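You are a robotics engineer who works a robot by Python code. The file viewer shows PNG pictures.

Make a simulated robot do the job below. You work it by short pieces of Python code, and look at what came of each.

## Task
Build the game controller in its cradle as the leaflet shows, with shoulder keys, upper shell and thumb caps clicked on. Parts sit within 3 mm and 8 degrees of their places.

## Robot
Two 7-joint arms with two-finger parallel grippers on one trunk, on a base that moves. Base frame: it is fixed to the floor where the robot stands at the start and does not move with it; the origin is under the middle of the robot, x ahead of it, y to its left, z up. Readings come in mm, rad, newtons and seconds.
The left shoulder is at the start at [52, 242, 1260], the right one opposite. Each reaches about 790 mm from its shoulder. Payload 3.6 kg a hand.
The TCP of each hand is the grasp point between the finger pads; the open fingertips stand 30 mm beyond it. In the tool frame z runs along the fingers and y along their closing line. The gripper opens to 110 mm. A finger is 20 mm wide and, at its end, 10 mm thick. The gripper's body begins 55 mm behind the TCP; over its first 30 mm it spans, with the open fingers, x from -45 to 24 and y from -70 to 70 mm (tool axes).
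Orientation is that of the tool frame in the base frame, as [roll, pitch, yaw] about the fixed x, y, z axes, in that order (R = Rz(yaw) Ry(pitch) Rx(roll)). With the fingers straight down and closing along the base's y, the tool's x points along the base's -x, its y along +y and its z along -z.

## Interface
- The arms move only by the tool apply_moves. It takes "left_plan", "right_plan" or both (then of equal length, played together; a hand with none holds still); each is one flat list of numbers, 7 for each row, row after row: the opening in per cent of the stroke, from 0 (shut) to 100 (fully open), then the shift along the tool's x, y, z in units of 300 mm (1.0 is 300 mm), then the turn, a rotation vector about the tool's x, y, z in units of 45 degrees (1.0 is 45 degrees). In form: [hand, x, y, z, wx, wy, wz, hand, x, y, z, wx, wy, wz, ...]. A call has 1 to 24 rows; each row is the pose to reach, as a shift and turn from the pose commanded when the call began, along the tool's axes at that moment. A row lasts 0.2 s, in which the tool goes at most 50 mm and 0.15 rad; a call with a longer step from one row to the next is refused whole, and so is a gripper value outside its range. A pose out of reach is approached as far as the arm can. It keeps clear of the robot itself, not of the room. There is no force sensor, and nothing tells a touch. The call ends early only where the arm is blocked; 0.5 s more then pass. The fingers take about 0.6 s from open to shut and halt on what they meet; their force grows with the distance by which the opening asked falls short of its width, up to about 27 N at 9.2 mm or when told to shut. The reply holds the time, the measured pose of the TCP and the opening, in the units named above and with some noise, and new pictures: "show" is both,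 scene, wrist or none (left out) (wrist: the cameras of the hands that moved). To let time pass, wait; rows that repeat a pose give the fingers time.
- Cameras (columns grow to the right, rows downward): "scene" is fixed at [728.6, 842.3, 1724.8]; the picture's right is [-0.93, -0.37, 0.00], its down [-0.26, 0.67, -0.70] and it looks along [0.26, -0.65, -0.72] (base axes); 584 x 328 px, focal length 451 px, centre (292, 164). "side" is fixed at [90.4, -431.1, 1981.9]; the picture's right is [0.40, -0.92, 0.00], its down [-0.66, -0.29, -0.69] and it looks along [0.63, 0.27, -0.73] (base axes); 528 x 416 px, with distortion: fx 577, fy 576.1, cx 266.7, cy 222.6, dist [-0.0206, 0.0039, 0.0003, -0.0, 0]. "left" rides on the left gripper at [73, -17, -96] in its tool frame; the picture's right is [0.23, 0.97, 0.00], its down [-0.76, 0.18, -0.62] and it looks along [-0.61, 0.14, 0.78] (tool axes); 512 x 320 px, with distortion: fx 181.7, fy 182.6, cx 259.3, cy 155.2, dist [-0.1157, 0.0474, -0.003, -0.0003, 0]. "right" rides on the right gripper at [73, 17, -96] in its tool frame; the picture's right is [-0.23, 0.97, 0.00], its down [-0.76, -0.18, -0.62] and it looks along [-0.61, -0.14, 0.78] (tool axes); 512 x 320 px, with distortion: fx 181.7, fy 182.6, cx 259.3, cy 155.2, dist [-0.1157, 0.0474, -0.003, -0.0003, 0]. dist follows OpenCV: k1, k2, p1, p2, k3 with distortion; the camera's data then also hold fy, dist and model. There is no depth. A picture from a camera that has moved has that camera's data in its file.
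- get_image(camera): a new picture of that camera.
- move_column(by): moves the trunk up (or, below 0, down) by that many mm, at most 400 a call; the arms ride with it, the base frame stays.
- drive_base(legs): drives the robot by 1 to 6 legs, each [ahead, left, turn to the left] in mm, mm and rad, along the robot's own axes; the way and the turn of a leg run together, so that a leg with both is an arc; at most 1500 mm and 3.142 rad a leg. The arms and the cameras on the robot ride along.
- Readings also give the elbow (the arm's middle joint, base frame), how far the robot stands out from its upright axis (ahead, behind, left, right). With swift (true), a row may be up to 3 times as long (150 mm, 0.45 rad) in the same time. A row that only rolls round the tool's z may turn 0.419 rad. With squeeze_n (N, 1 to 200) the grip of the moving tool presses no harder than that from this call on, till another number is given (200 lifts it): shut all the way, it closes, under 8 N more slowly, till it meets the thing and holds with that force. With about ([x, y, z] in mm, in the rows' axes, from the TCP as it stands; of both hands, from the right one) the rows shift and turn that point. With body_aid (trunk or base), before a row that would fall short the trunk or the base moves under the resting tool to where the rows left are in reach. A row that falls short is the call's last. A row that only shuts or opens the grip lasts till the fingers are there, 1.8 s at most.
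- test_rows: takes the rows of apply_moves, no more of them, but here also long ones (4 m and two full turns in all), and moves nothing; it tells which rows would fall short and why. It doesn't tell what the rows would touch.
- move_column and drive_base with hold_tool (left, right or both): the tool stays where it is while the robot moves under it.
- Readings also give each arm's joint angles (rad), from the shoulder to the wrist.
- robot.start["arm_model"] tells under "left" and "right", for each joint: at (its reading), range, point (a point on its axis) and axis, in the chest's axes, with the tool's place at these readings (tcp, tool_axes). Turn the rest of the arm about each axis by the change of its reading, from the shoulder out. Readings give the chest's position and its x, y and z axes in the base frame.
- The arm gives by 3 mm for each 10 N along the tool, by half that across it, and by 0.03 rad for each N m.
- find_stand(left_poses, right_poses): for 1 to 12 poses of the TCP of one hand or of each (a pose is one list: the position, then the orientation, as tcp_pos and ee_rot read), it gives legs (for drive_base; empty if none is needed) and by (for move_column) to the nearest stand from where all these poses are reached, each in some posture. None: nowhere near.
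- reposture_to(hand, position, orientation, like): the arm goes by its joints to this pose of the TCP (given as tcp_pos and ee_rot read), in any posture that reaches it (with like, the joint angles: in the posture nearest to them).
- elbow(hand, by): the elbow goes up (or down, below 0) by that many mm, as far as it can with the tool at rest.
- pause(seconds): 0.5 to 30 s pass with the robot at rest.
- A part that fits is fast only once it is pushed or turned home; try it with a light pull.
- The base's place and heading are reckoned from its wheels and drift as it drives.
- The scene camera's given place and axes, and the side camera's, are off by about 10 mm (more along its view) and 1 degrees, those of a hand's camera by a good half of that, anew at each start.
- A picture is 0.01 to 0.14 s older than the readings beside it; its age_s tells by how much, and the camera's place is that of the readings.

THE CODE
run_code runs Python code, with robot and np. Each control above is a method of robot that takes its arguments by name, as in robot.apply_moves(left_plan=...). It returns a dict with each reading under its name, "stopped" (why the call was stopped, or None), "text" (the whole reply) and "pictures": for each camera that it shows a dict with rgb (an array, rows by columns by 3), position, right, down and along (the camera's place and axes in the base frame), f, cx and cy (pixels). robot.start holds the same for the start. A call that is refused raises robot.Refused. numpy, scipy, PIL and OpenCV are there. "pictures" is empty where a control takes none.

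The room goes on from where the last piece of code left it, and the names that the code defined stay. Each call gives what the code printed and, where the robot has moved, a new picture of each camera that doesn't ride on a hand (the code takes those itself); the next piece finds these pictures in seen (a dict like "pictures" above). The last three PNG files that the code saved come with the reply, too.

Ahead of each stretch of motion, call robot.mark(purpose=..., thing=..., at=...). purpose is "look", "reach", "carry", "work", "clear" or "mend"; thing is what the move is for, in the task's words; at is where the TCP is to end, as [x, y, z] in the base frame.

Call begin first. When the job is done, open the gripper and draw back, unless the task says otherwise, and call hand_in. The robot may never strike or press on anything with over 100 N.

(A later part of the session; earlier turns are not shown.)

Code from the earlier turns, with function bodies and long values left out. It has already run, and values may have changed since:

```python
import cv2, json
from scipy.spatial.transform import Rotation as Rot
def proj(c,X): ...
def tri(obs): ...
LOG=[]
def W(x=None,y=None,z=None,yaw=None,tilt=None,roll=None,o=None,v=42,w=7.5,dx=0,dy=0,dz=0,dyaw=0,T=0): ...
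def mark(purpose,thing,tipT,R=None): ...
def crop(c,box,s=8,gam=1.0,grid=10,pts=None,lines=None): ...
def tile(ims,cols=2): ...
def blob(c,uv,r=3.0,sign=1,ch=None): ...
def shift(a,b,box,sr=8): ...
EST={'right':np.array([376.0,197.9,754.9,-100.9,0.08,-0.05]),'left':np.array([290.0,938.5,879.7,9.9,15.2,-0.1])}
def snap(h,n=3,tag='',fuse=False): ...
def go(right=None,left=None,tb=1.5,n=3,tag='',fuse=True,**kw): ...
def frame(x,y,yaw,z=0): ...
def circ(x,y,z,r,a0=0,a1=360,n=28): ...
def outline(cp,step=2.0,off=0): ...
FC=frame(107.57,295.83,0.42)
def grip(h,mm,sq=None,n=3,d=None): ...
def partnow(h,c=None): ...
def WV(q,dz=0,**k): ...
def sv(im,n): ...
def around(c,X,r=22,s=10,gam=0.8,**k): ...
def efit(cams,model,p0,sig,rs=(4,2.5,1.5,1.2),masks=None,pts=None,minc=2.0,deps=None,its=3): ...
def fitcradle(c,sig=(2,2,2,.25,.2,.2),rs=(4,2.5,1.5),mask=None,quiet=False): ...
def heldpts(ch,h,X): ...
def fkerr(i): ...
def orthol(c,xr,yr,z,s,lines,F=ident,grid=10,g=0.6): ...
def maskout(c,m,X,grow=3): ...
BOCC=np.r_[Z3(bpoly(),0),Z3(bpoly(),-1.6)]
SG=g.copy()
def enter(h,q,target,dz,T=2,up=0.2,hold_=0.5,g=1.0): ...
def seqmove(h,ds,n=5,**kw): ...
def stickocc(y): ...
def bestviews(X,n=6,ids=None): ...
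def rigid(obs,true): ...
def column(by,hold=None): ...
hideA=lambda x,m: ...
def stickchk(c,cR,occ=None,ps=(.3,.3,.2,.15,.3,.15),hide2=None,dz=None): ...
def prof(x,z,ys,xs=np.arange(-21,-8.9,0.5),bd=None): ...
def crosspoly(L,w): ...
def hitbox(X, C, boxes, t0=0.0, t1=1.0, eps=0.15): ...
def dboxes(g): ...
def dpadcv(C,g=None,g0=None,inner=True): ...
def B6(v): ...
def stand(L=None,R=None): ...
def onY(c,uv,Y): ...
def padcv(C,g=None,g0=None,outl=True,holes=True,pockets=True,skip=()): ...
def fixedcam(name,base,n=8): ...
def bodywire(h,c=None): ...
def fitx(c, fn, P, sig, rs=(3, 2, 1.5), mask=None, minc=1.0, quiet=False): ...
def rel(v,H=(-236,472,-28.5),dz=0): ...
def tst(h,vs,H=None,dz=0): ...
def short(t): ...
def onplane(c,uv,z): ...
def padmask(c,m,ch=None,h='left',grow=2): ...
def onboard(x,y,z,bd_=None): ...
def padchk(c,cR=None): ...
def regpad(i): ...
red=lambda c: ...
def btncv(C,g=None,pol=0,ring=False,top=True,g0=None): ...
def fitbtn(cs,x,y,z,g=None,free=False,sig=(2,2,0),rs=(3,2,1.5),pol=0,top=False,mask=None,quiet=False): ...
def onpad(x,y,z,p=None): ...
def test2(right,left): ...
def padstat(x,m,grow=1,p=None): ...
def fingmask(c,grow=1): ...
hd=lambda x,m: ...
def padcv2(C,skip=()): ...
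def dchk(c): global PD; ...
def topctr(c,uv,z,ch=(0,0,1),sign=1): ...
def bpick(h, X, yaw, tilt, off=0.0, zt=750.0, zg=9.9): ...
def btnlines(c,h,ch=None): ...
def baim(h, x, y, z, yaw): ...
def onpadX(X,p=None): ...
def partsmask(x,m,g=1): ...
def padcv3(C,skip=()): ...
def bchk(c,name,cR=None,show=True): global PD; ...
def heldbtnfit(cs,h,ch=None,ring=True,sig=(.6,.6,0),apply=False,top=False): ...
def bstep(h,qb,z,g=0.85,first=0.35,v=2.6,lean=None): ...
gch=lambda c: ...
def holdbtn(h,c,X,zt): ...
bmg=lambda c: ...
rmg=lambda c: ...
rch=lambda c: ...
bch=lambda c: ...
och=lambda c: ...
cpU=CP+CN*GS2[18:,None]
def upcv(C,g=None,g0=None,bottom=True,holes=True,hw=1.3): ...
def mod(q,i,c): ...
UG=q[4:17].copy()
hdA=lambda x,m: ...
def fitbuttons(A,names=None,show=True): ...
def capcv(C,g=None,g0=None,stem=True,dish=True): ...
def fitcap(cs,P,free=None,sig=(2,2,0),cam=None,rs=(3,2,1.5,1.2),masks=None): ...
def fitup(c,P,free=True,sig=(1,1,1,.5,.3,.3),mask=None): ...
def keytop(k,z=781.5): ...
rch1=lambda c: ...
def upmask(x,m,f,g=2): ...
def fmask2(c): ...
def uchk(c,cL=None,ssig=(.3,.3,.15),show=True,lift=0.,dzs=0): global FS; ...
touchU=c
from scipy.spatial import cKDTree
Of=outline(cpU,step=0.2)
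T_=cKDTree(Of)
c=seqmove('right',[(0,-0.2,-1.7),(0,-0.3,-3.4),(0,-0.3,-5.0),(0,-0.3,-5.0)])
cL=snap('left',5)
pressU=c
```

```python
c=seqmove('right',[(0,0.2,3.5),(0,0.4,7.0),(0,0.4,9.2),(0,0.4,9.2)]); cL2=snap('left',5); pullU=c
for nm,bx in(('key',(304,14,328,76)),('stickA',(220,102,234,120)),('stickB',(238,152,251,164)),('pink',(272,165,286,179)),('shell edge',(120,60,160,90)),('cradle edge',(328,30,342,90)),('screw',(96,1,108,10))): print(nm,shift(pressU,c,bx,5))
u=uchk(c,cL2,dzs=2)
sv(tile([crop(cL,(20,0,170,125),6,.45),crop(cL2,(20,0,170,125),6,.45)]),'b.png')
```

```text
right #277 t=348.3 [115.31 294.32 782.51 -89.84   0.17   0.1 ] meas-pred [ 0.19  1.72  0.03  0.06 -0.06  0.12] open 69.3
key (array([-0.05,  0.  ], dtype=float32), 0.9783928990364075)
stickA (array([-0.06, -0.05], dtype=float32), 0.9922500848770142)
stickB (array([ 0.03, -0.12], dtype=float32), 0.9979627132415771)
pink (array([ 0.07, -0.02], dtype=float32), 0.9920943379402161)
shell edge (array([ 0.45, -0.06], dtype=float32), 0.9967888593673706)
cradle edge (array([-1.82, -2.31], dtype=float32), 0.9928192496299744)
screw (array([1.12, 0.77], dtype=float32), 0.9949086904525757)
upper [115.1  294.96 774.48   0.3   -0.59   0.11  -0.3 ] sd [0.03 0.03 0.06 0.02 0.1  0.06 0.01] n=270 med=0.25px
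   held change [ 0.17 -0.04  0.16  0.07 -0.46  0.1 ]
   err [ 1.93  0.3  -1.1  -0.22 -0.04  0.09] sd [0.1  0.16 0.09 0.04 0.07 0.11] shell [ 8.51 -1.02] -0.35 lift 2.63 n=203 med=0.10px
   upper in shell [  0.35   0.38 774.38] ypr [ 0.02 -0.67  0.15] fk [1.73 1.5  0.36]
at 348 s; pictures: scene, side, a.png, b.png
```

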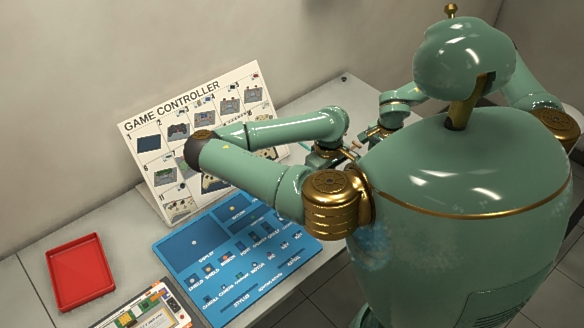

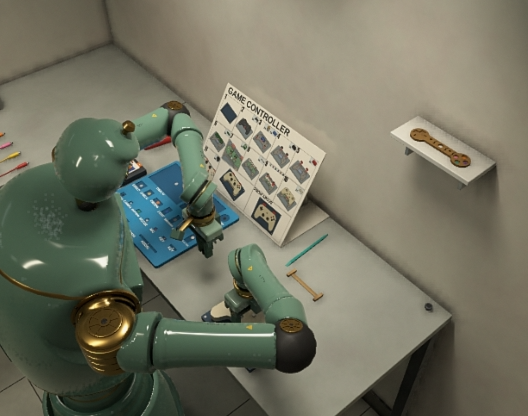

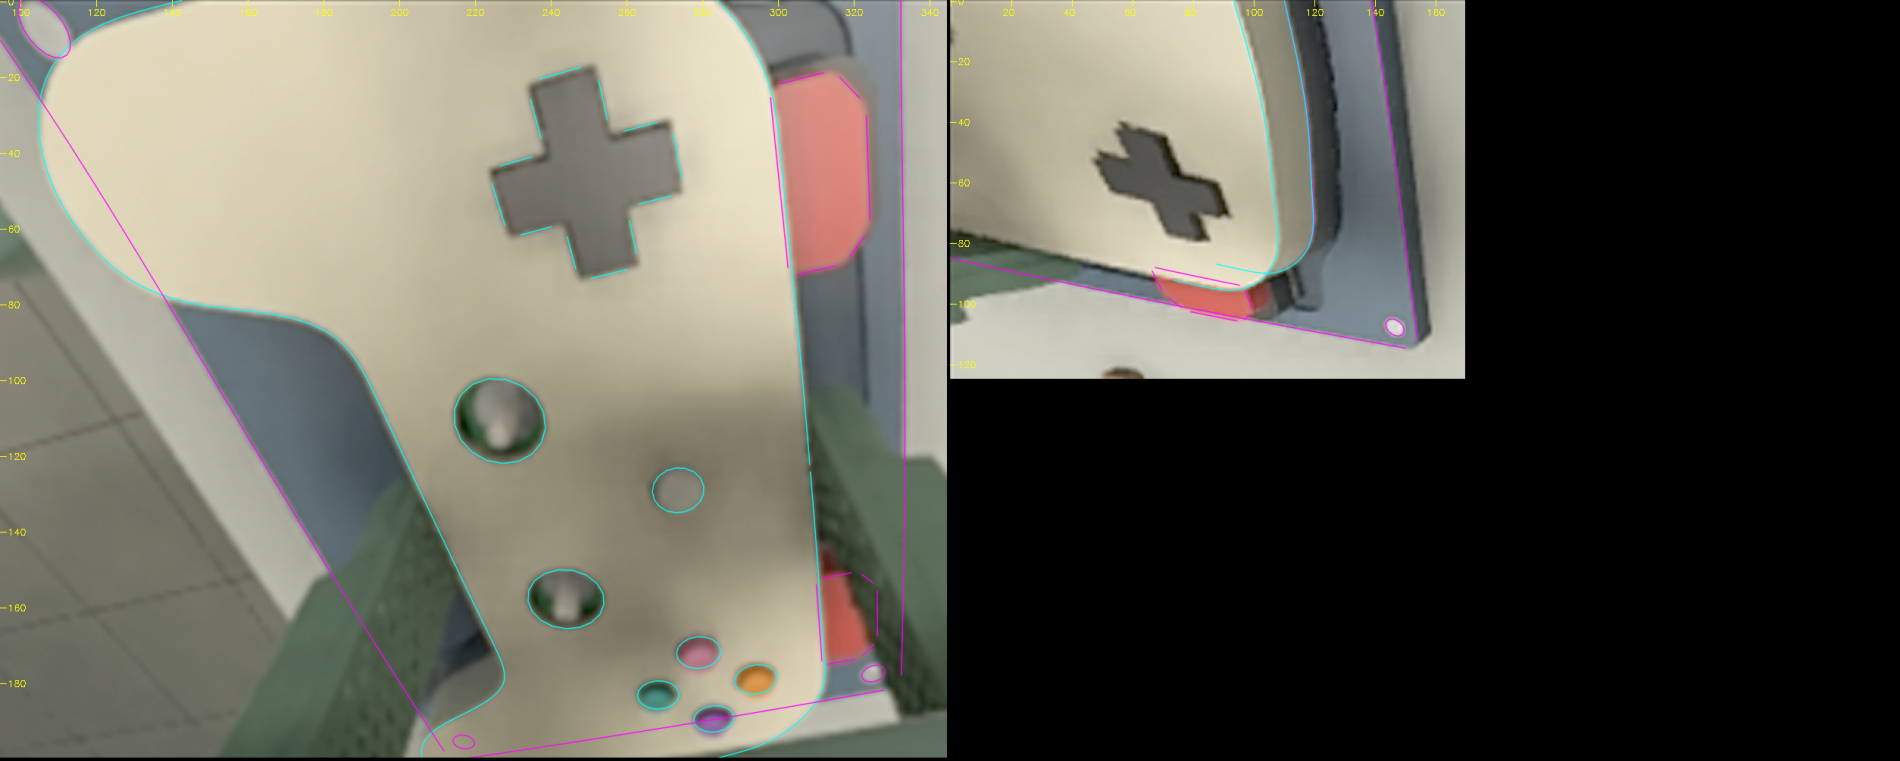

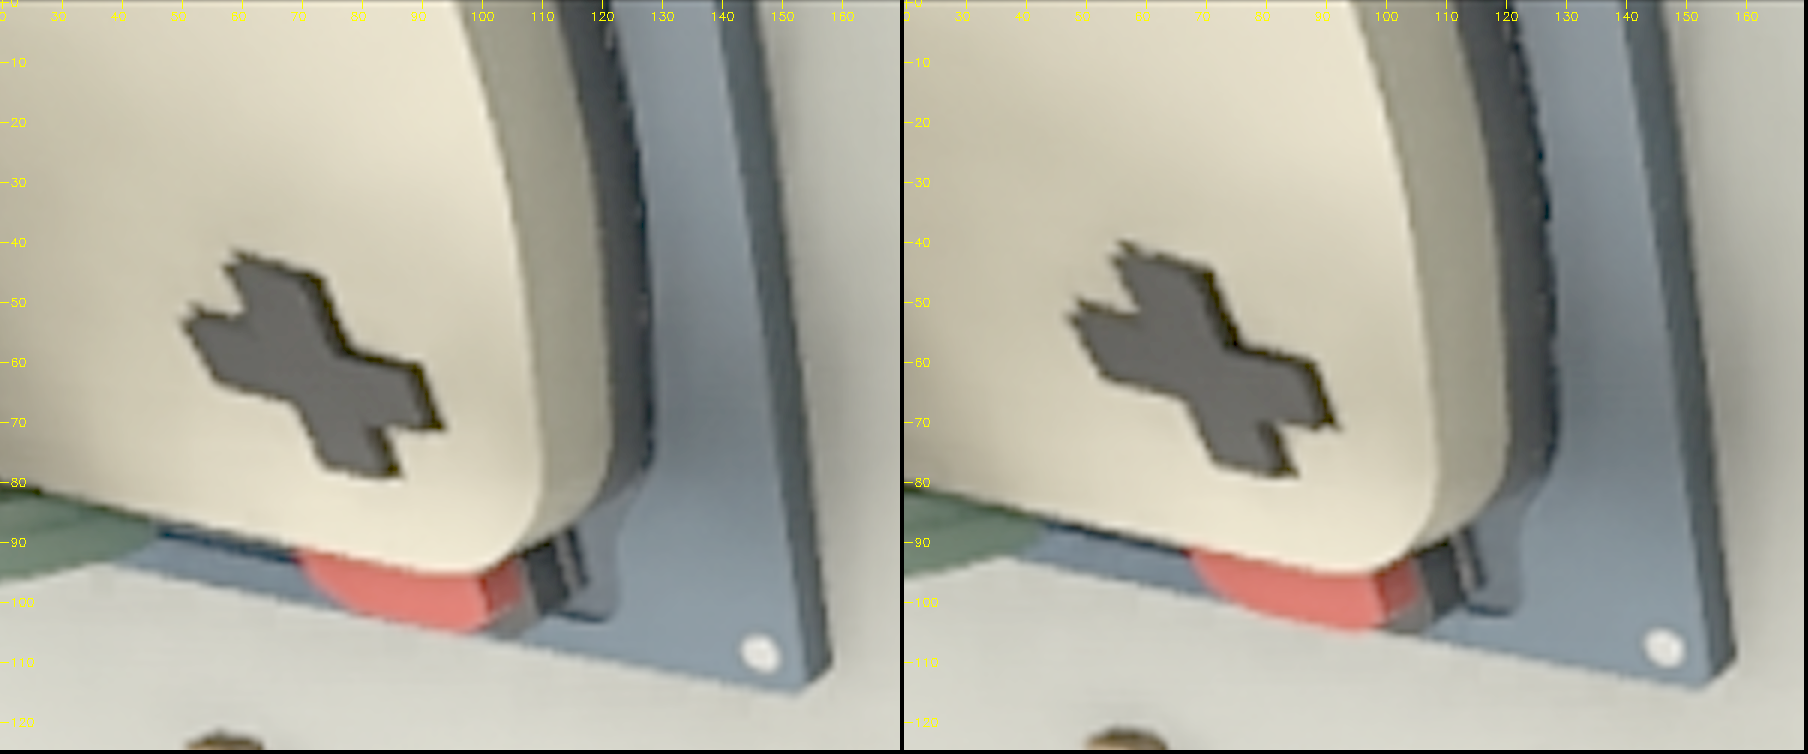

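```python
mark('carry','upper shell',EST['right']+[1,0.8,-2.6,0,0,0])
c=seqmove('right',[(0.9,0.7,-0.6),(0.9,0.7,-2.7),(0.9,0.7,-2.7),(0.9,0.7,-2.7,80)]); relS=c; cL=snap('left',6)
p=FC([[9.4,-0.3,0]])[0]; FS=frame(p[0],p[1],FC.a[2]-0.3); u=uchk(c,cL,ssig=(1,1,.3))
```

```text
right #279 t=349.4 [116.21 295.02 779.81 -89.84   0.17   0.1 ] meas-pred [-0.56  1.25  0.21 -0.05 -0.26 -0.12] open 80.7
upper [115.62 295.76 772.12   0.34  -0.64   0.17  -0.31] sd [0.03 0.03 0.05 0.02 0.1  0.06 0.01] n=293 med=0.23px
   held change [-0.21  0.06  0.51  0.1  -0.51  0.16]
   err [ 1.43  0.92 -0.5  -0.2  -0.15  0.05] sd [0.08 0.12 0.06 0.04 0.06 0.1 ] shell [8.86 0.21] -0.28 lift 0.0 n=219 med=0.12px
   upper in shell [  0.03   0.6  772.63] ypr [-0.   -0.68  0.32] fk [1.61 1.07 0.76]
at 349 s; pictures: scene, side, a.png
```

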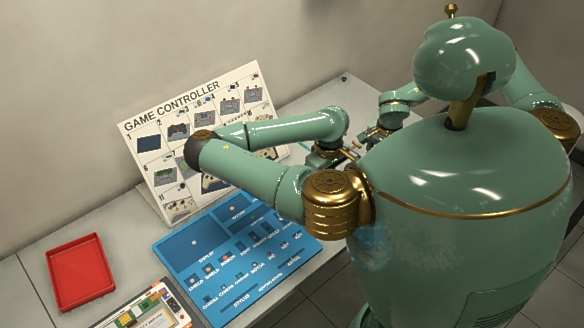

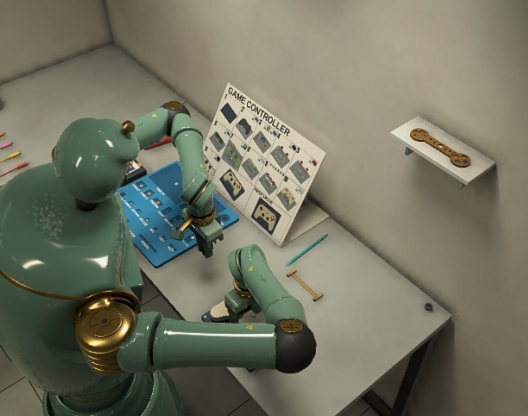

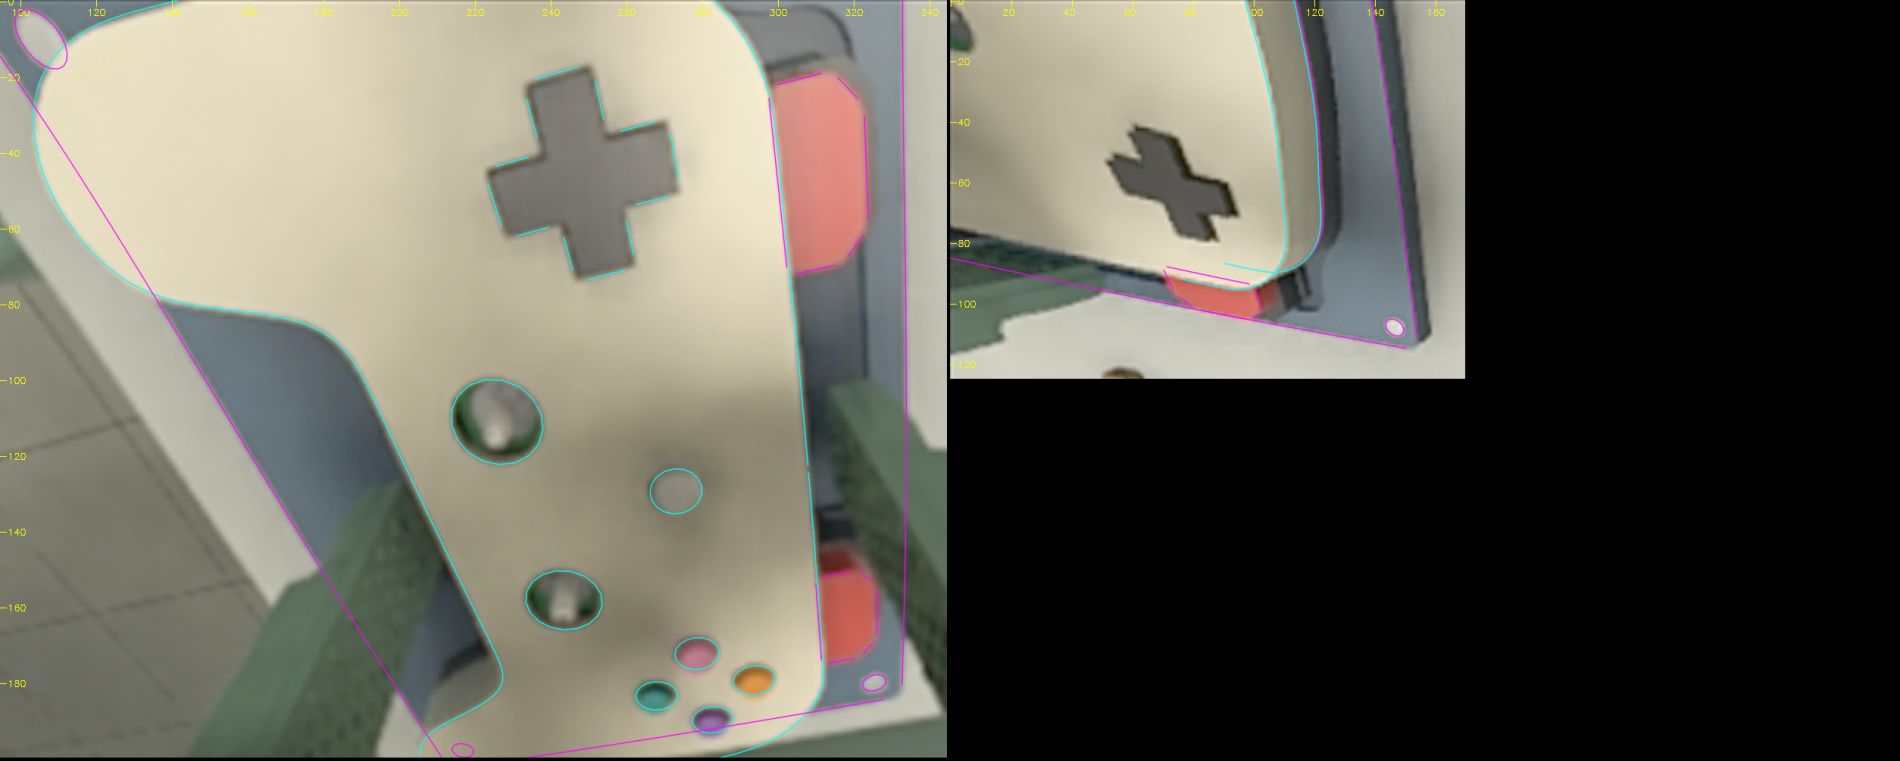

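```python
FS=uchk.F; relSA=uchk.A
v=baim('left',*(FS([[-14.85,20,809]])[0]-np.array([0,-0.2,-1.4])),0); print(v)
pr=np.array([150,60,835,-58,14,0.])
wR=[W(dz=16,v=8),W(dz=24,dy=-8,v=16),W(130,200,830,-80,5,o=60,v=32),WV(pr,o=38,v=32)]
wL=[W(T=5.5),W(v[0]+6,v[1]+40,826,v=28),WV(v,5,v=16),WV(v,v=4),W(T=.5)]
if test2(wR,wL+[W(dz=-30)]):
    mark('carry','thumb cap',v-[0,0,22,0,0,0])
    cR,cL=go(right=wR,left=wL); hovC1=cL
    sv(cv2.resize(cL['rgb'],None,fx=3,fy=3,interpolation=cv2.INTER_CUBIC),'a.png')
```

```text
[101.98 316.73 816.4   -0.     0.02  -0.1 ]
18 every row is in reach
right #281 t=353.7 rows=17 est [150.52  60.54 835.   -57.96  13.84   0.06] meas-pred [ 0.76  0.78 -0.01  0.05 -0.22  0.08] open 37.9 q [ 2.15  0.9  -2.2   1.99 -2.17  1.43 -1.78] chz 1108.0
left #282 t=353.7 rows=17 est [101.01 317.19 816.07  -0.07   0.08  -0.17] meas-pred [-1.73  0.83 -0.58 -0.12  0.1  -0.12] open 18.9 q [ 1.59  0.02 -1.6   1.78  1.98 -1.93  2.72] chz 1108.0
at 354 s; pictures: scene, side, a.png
```

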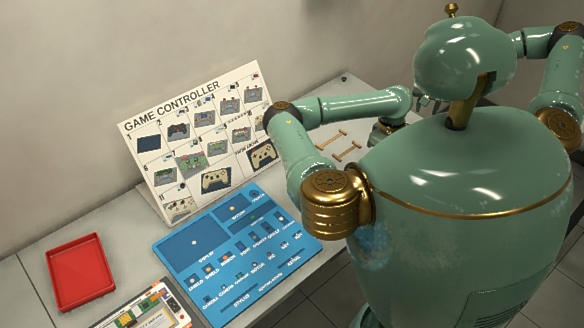

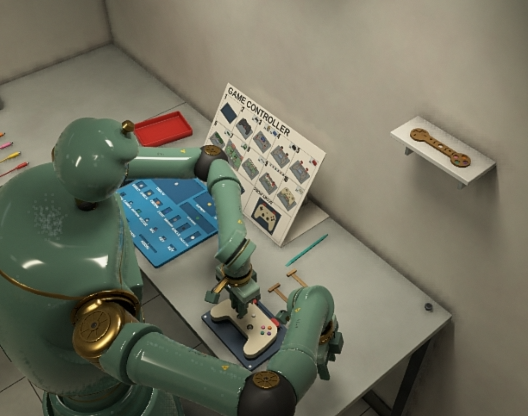

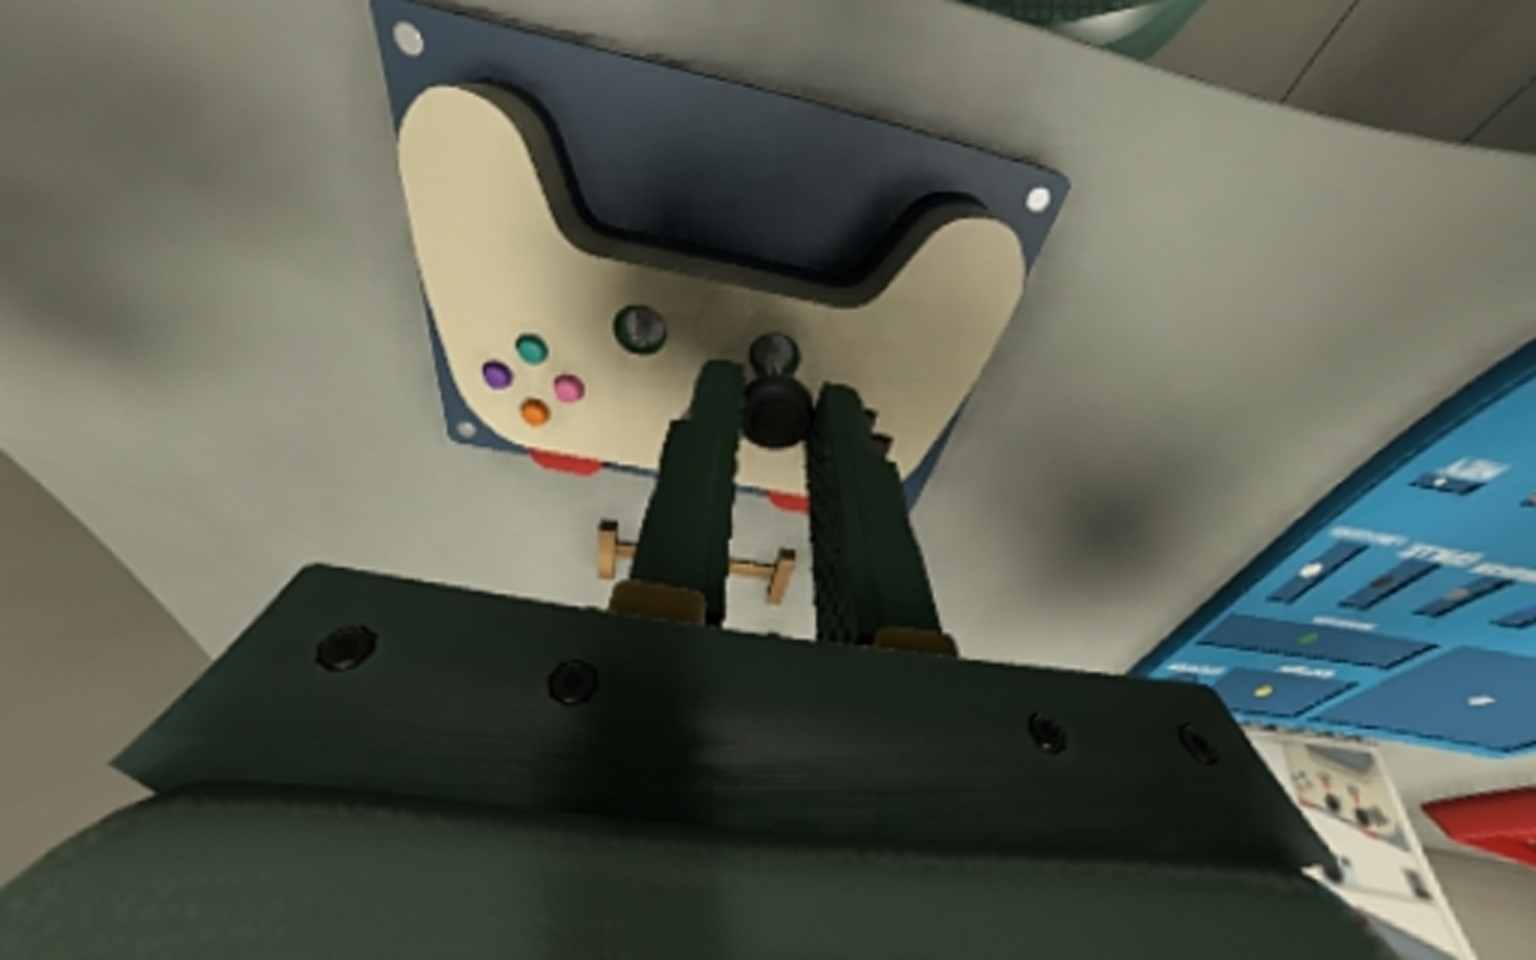

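```python
import inspect
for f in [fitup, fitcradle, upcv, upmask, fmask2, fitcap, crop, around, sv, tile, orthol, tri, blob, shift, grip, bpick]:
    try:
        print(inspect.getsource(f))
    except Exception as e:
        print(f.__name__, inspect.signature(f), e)
print(FS, FC, UG)
from PIL import Image
Image.fromarray(cv2.resize(hovC1['rgb'].astype(np.uint8),None,fx=3,fy=3,interpolation=cv2.INTER_CUBIC)).save('a.png')
```

```text
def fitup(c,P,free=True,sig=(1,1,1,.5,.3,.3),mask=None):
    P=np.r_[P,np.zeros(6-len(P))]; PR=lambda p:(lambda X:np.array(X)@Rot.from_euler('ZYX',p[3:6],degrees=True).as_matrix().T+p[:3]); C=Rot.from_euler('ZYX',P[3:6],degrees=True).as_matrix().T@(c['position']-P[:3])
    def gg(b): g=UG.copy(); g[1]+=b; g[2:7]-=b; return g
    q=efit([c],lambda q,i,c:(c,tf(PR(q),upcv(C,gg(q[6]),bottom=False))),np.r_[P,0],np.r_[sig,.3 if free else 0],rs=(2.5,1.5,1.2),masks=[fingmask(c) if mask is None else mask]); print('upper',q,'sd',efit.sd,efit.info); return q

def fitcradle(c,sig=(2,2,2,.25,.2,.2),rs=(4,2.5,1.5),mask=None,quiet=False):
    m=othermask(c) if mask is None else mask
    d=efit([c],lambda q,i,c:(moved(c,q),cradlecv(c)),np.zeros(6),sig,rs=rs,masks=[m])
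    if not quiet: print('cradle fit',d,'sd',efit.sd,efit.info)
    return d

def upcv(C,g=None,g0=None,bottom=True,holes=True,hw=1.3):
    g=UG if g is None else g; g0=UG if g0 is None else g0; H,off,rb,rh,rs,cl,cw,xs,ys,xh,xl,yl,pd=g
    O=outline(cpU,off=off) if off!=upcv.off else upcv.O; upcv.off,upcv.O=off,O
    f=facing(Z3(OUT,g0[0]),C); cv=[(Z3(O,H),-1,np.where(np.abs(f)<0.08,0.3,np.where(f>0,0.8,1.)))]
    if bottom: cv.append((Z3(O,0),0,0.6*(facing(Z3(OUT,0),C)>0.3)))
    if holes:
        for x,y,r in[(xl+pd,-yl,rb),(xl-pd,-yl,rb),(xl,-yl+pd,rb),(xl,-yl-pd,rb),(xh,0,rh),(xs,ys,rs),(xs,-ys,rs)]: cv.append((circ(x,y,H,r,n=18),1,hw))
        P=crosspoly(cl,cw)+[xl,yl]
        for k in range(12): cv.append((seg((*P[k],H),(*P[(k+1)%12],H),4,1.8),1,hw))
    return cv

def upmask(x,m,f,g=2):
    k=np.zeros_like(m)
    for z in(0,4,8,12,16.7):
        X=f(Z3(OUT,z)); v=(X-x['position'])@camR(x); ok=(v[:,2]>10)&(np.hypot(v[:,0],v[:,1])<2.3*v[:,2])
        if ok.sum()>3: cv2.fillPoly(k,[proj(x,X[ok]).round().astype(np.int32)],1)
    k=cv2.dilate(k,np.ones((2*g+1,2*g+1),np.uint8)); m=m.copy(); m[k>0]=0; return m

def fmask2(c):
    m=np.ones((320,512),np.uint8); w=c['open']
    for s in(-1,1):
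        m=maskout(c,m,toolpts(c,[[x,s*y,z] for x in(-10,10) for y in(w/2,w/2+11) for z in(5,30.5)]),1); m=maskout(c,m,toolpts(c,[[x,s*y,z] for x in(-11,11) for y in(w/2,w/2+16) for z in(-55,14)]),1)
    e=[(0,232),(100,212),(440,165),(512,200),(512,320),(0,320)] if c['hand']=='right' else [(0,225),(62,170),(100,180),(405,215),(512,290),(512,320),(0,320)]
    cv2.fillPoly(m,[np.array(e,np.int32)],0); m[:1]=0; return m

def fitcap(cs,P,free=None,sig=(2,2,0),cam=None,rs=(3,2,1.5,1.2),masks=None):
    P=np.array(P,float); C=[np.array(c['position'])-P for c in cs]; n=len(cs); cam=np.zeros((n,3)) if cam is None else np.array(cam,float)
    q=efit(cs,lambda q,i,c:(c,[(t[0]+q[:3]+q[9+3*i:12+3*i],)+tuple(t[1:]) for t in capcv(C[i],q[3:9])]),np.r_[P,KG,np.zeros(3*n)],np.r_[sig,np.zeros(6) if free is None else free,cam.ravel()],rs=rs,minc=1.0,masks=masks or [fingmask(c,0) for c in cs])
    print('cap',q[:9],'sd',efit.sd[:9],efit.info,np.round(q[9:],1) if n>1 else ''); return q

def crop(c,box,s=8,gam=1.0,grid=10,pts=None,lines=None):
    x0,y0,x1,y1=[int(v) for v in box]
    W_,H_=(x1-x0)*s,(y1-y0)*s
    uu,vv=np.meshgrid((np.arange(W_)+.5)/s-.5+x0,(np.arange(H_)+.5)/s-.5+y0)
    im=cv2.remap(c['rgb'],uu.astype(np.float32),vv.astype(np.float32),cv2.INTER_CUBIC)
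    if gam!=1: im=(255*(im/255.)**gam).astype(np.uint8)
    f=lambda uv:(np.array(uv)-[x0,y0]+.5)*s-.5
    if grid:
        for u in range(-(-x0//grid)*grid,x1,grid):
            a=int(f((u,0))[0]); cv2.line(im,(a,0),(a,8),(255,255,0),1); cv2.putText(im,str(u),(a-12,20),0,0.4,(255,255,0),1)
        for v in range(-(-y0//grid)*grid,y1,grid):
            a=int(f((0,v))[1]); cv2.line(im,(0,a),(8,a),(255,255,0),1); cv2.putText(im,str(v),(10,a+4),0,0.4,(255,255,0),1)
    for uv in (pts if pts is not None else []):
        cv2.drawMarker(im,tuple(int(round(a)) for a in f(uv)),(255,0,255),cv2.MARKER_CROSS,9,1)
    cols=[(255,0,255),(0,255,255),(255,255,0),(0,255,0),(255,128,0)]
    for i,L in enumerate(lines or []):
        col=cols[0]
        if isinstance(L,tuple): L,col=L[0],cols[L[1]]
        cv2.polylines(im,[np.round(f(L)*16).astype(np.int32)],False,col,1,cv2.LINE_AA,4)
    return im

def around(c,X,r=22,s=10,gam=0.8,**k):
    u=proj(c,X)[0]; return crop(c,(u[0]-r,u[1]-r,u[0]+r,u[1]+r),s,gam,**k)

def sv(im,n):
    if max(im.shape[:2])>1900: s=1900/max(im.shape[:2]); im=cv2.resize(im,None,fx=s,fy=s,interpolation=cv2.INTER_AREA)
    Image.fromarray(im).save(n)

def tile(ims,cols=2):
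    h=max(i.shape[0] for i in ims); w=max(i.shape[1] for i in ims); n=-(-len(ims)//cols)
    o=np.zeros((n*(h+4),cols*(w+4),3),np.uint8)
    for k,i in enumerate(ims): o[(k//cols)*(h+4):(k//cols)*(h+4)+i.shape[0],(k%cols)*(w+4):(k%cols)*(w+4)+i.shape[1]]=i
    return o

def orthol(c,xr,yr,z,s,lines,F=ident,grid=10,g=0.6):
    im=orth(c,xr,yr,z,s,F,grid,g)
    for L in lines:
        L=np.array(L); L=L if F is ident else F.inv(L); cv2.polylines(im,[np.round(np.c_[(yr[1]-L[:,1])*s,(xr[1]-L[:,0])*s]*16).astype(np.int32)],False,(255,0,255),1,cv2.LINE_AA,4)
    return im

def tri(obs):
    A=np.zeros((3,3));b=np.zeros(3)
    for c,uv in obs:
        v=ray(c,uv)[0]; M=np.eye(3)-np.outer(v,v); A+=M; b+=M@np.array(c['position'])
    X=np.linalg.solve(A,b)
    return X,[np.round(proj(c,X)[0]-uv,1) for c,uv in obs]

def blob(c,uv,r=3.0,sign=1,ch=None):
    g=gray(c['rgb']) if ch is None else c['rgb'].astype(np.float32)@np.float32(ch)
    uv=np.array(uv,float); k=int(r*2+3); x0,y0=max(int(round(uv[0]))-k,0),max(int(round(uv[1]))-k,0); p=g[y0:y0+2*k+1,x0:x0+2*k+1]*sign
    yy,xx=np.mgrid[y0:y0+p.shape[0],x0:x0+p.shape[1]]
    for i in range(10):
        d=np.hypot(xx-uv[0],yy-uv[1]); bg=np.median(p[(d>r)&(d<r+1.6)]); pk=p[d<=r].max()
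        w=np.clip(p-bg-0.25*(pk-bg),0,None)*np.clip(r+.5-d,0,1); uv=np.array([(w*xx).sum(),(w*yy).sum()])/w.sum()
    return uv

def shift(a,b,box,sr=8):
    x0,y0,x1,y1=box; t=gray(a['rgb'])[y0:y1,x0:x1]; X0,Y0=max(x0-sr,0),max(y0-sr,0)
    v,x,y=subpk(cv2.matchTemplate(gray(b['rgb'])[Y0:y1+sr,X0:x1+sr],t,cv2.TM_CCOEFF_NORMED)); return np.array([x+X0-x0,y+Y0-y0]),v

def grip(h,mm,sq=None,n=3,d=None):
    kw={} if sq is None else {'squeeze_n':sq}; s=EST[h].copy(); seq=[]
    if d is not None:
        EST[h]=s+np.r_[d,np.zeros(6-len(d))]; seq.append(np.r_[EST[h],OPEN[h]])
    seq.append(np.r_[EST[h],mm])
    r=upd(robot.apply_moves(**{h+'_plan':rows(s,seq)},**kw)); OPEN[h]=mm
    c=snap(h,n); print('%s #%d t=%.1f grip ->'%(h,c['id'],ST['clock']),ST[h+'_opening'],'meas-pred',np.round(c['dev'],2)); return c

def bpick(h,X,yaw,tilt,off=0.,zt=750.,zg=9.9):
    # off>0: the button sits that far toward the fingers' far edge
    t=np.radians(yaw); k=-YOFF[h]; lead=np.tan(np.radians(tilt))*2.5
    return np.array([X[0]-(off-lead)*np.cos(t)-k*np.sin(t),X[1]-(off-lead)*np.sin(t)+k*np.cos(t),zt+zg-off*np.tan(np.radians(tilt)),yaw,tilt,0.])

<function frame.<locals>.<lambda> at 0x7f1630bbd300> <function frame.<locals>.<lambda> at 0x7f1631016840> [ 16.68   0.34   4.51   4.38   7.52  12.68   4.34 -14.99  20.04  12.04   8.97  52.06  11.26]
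at 354 s; pictures: a.png
```

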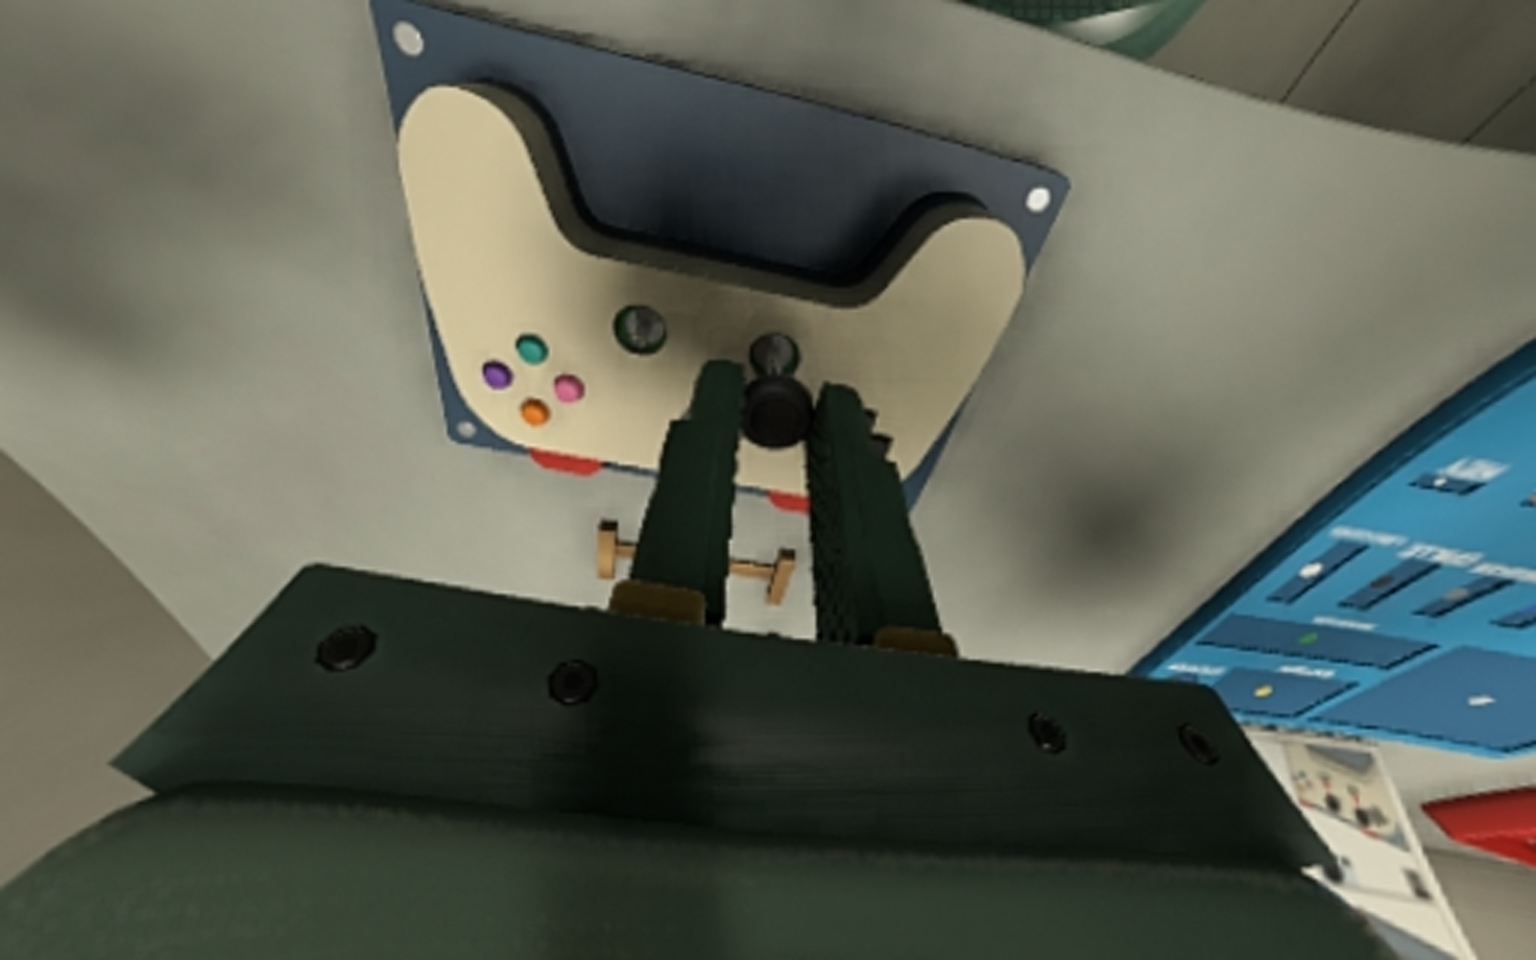

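```python
c=hovC1
print(FS([[0,0,772]]),FS([[10,0,772]]), FS([[-14.85,20,795]]))
o=FS([[0.05,0.6,772]])[0]; 
m=fmask2(c)
capP=partnow('left',c); print(capP)
m=maskout(c,m,heldpts(c,'left',np.r_[circ(0,0,8,10.5),circ(0,0,14,10.5),circ(0,0,0,6)]),1)
qU=fitup(c,[o[0],o[1],o[2]+1.4,0.14,0,0],mask=m,sig=(2,2,2,.5,.3,.3))
L=efit.lines[0]
im1=crop(c,(125,15,350,175),7,0.7,lines=L)
fU=lambda X,p=qU:np.array(X)@Rot.from_euler('ZYX',p[3:6],degrees=True).as_matrix().T+p[:3]
mc=upmask(c,m,fU)
d=fitcradle(c,mask=mc)
im2=crop(c,(195,90,285,160),14,0.5)
sv(im1,'a.png'); sv(im2,'b.png')
```

```text
[[116.43 296.1  772.  ]] [[126.43 296.12 772.  ]] [[101.53 316.06 795.  ]]
(array([100.57, 316.73, 810.07]), array([-0.21, -0.06, -0.07]))
upper [116.05 296.42 773.16   0.29  -0.63  -0.17  -0.33] sd [0.05 0.03 0.07 0.04 0.07 0.07 0.02] n=322 med=0.12px
cradle fit [ 0.38 -0.25 -0.78 -0.05 -0.11  0.25] sd [0.08 0.19 0.1  0.03 0.06 0.11] n=108 med=0.11px
at 354 s; pictures: a.png, b.png
```

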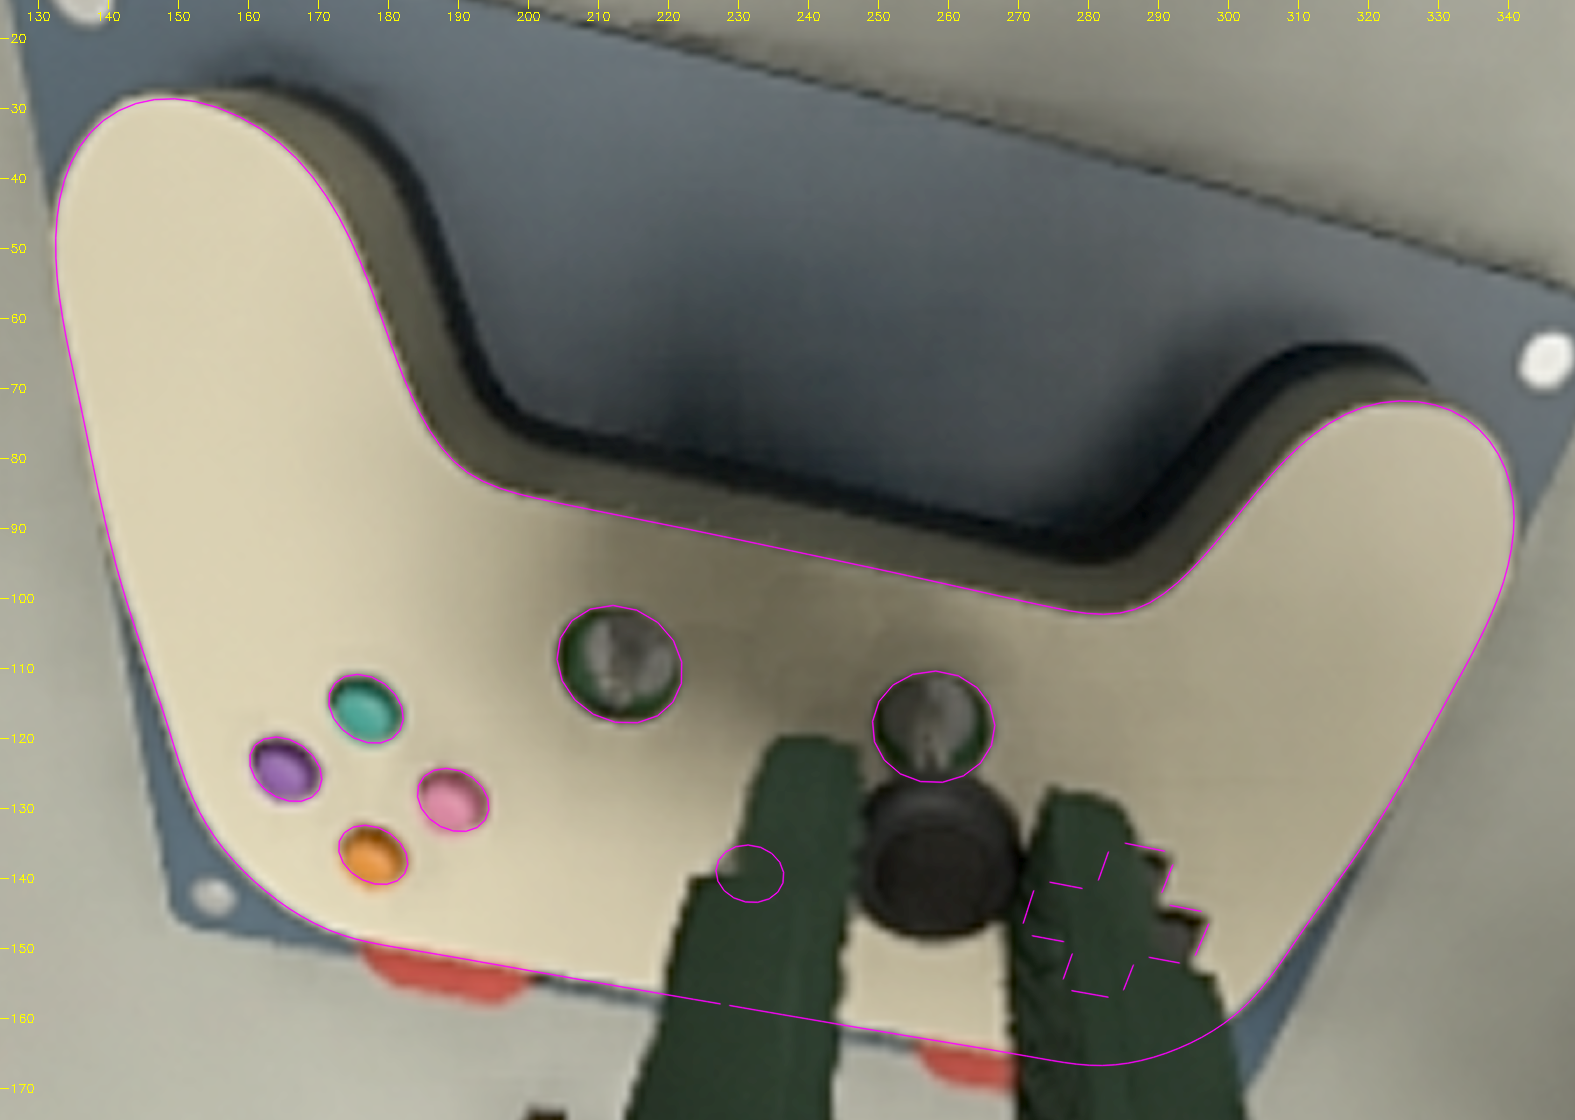

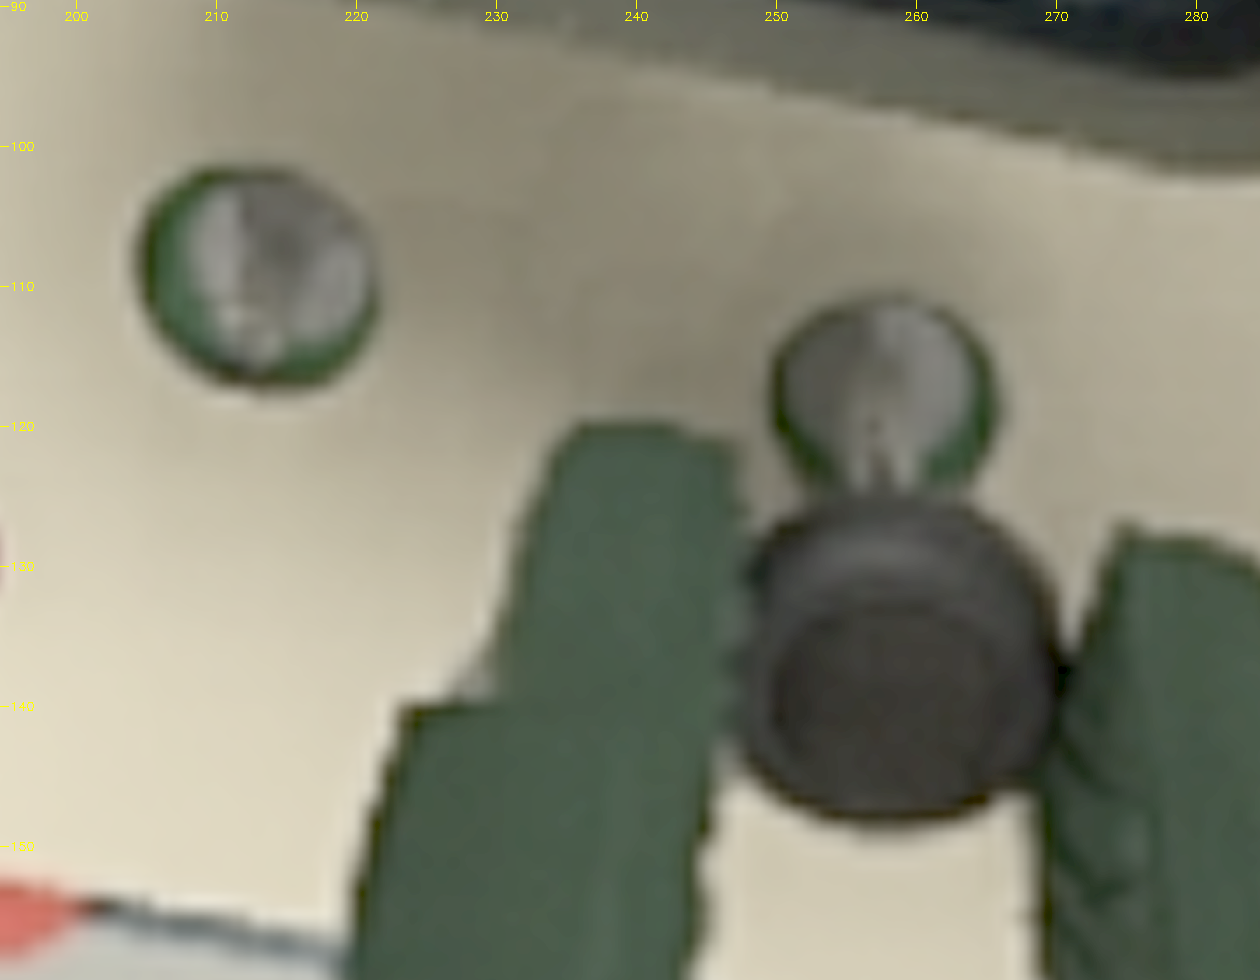

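```python
print(SG)
r=relSA[0] if relSA[0]['hand']=='right' else relSA[1]
print([x['id'] for x in relSA],[x['hand'] for x in relSA])
ims=[]
def stickl(c,f,x,y,zt=795):
    L=[proj(c,f(circ(x,y,16.7,7.7)))]
    return L
for y in(20,-20):
    X=FS([[-14.85,y+0.3,789]])[0]
    ims.append(around(r,X,r=24,s=14,gam=0.55,lines=[proj(r,FS(circ(-14.85,y+0.3,z,2.2))) for z in(795,)]))
cR=LOG[281]
sv(tile(ims),'a.png')
sv(cv2.resize(r['rgb'],None,fx=3,fy=3,interpolation=cv2.INTER_CUBIC),'b.png')
```

```text
[ 7.55 10.09  6.12  0.04]
[279, 280] ['right', 'left']
at 354 s; pictures: a.png, b.png
```

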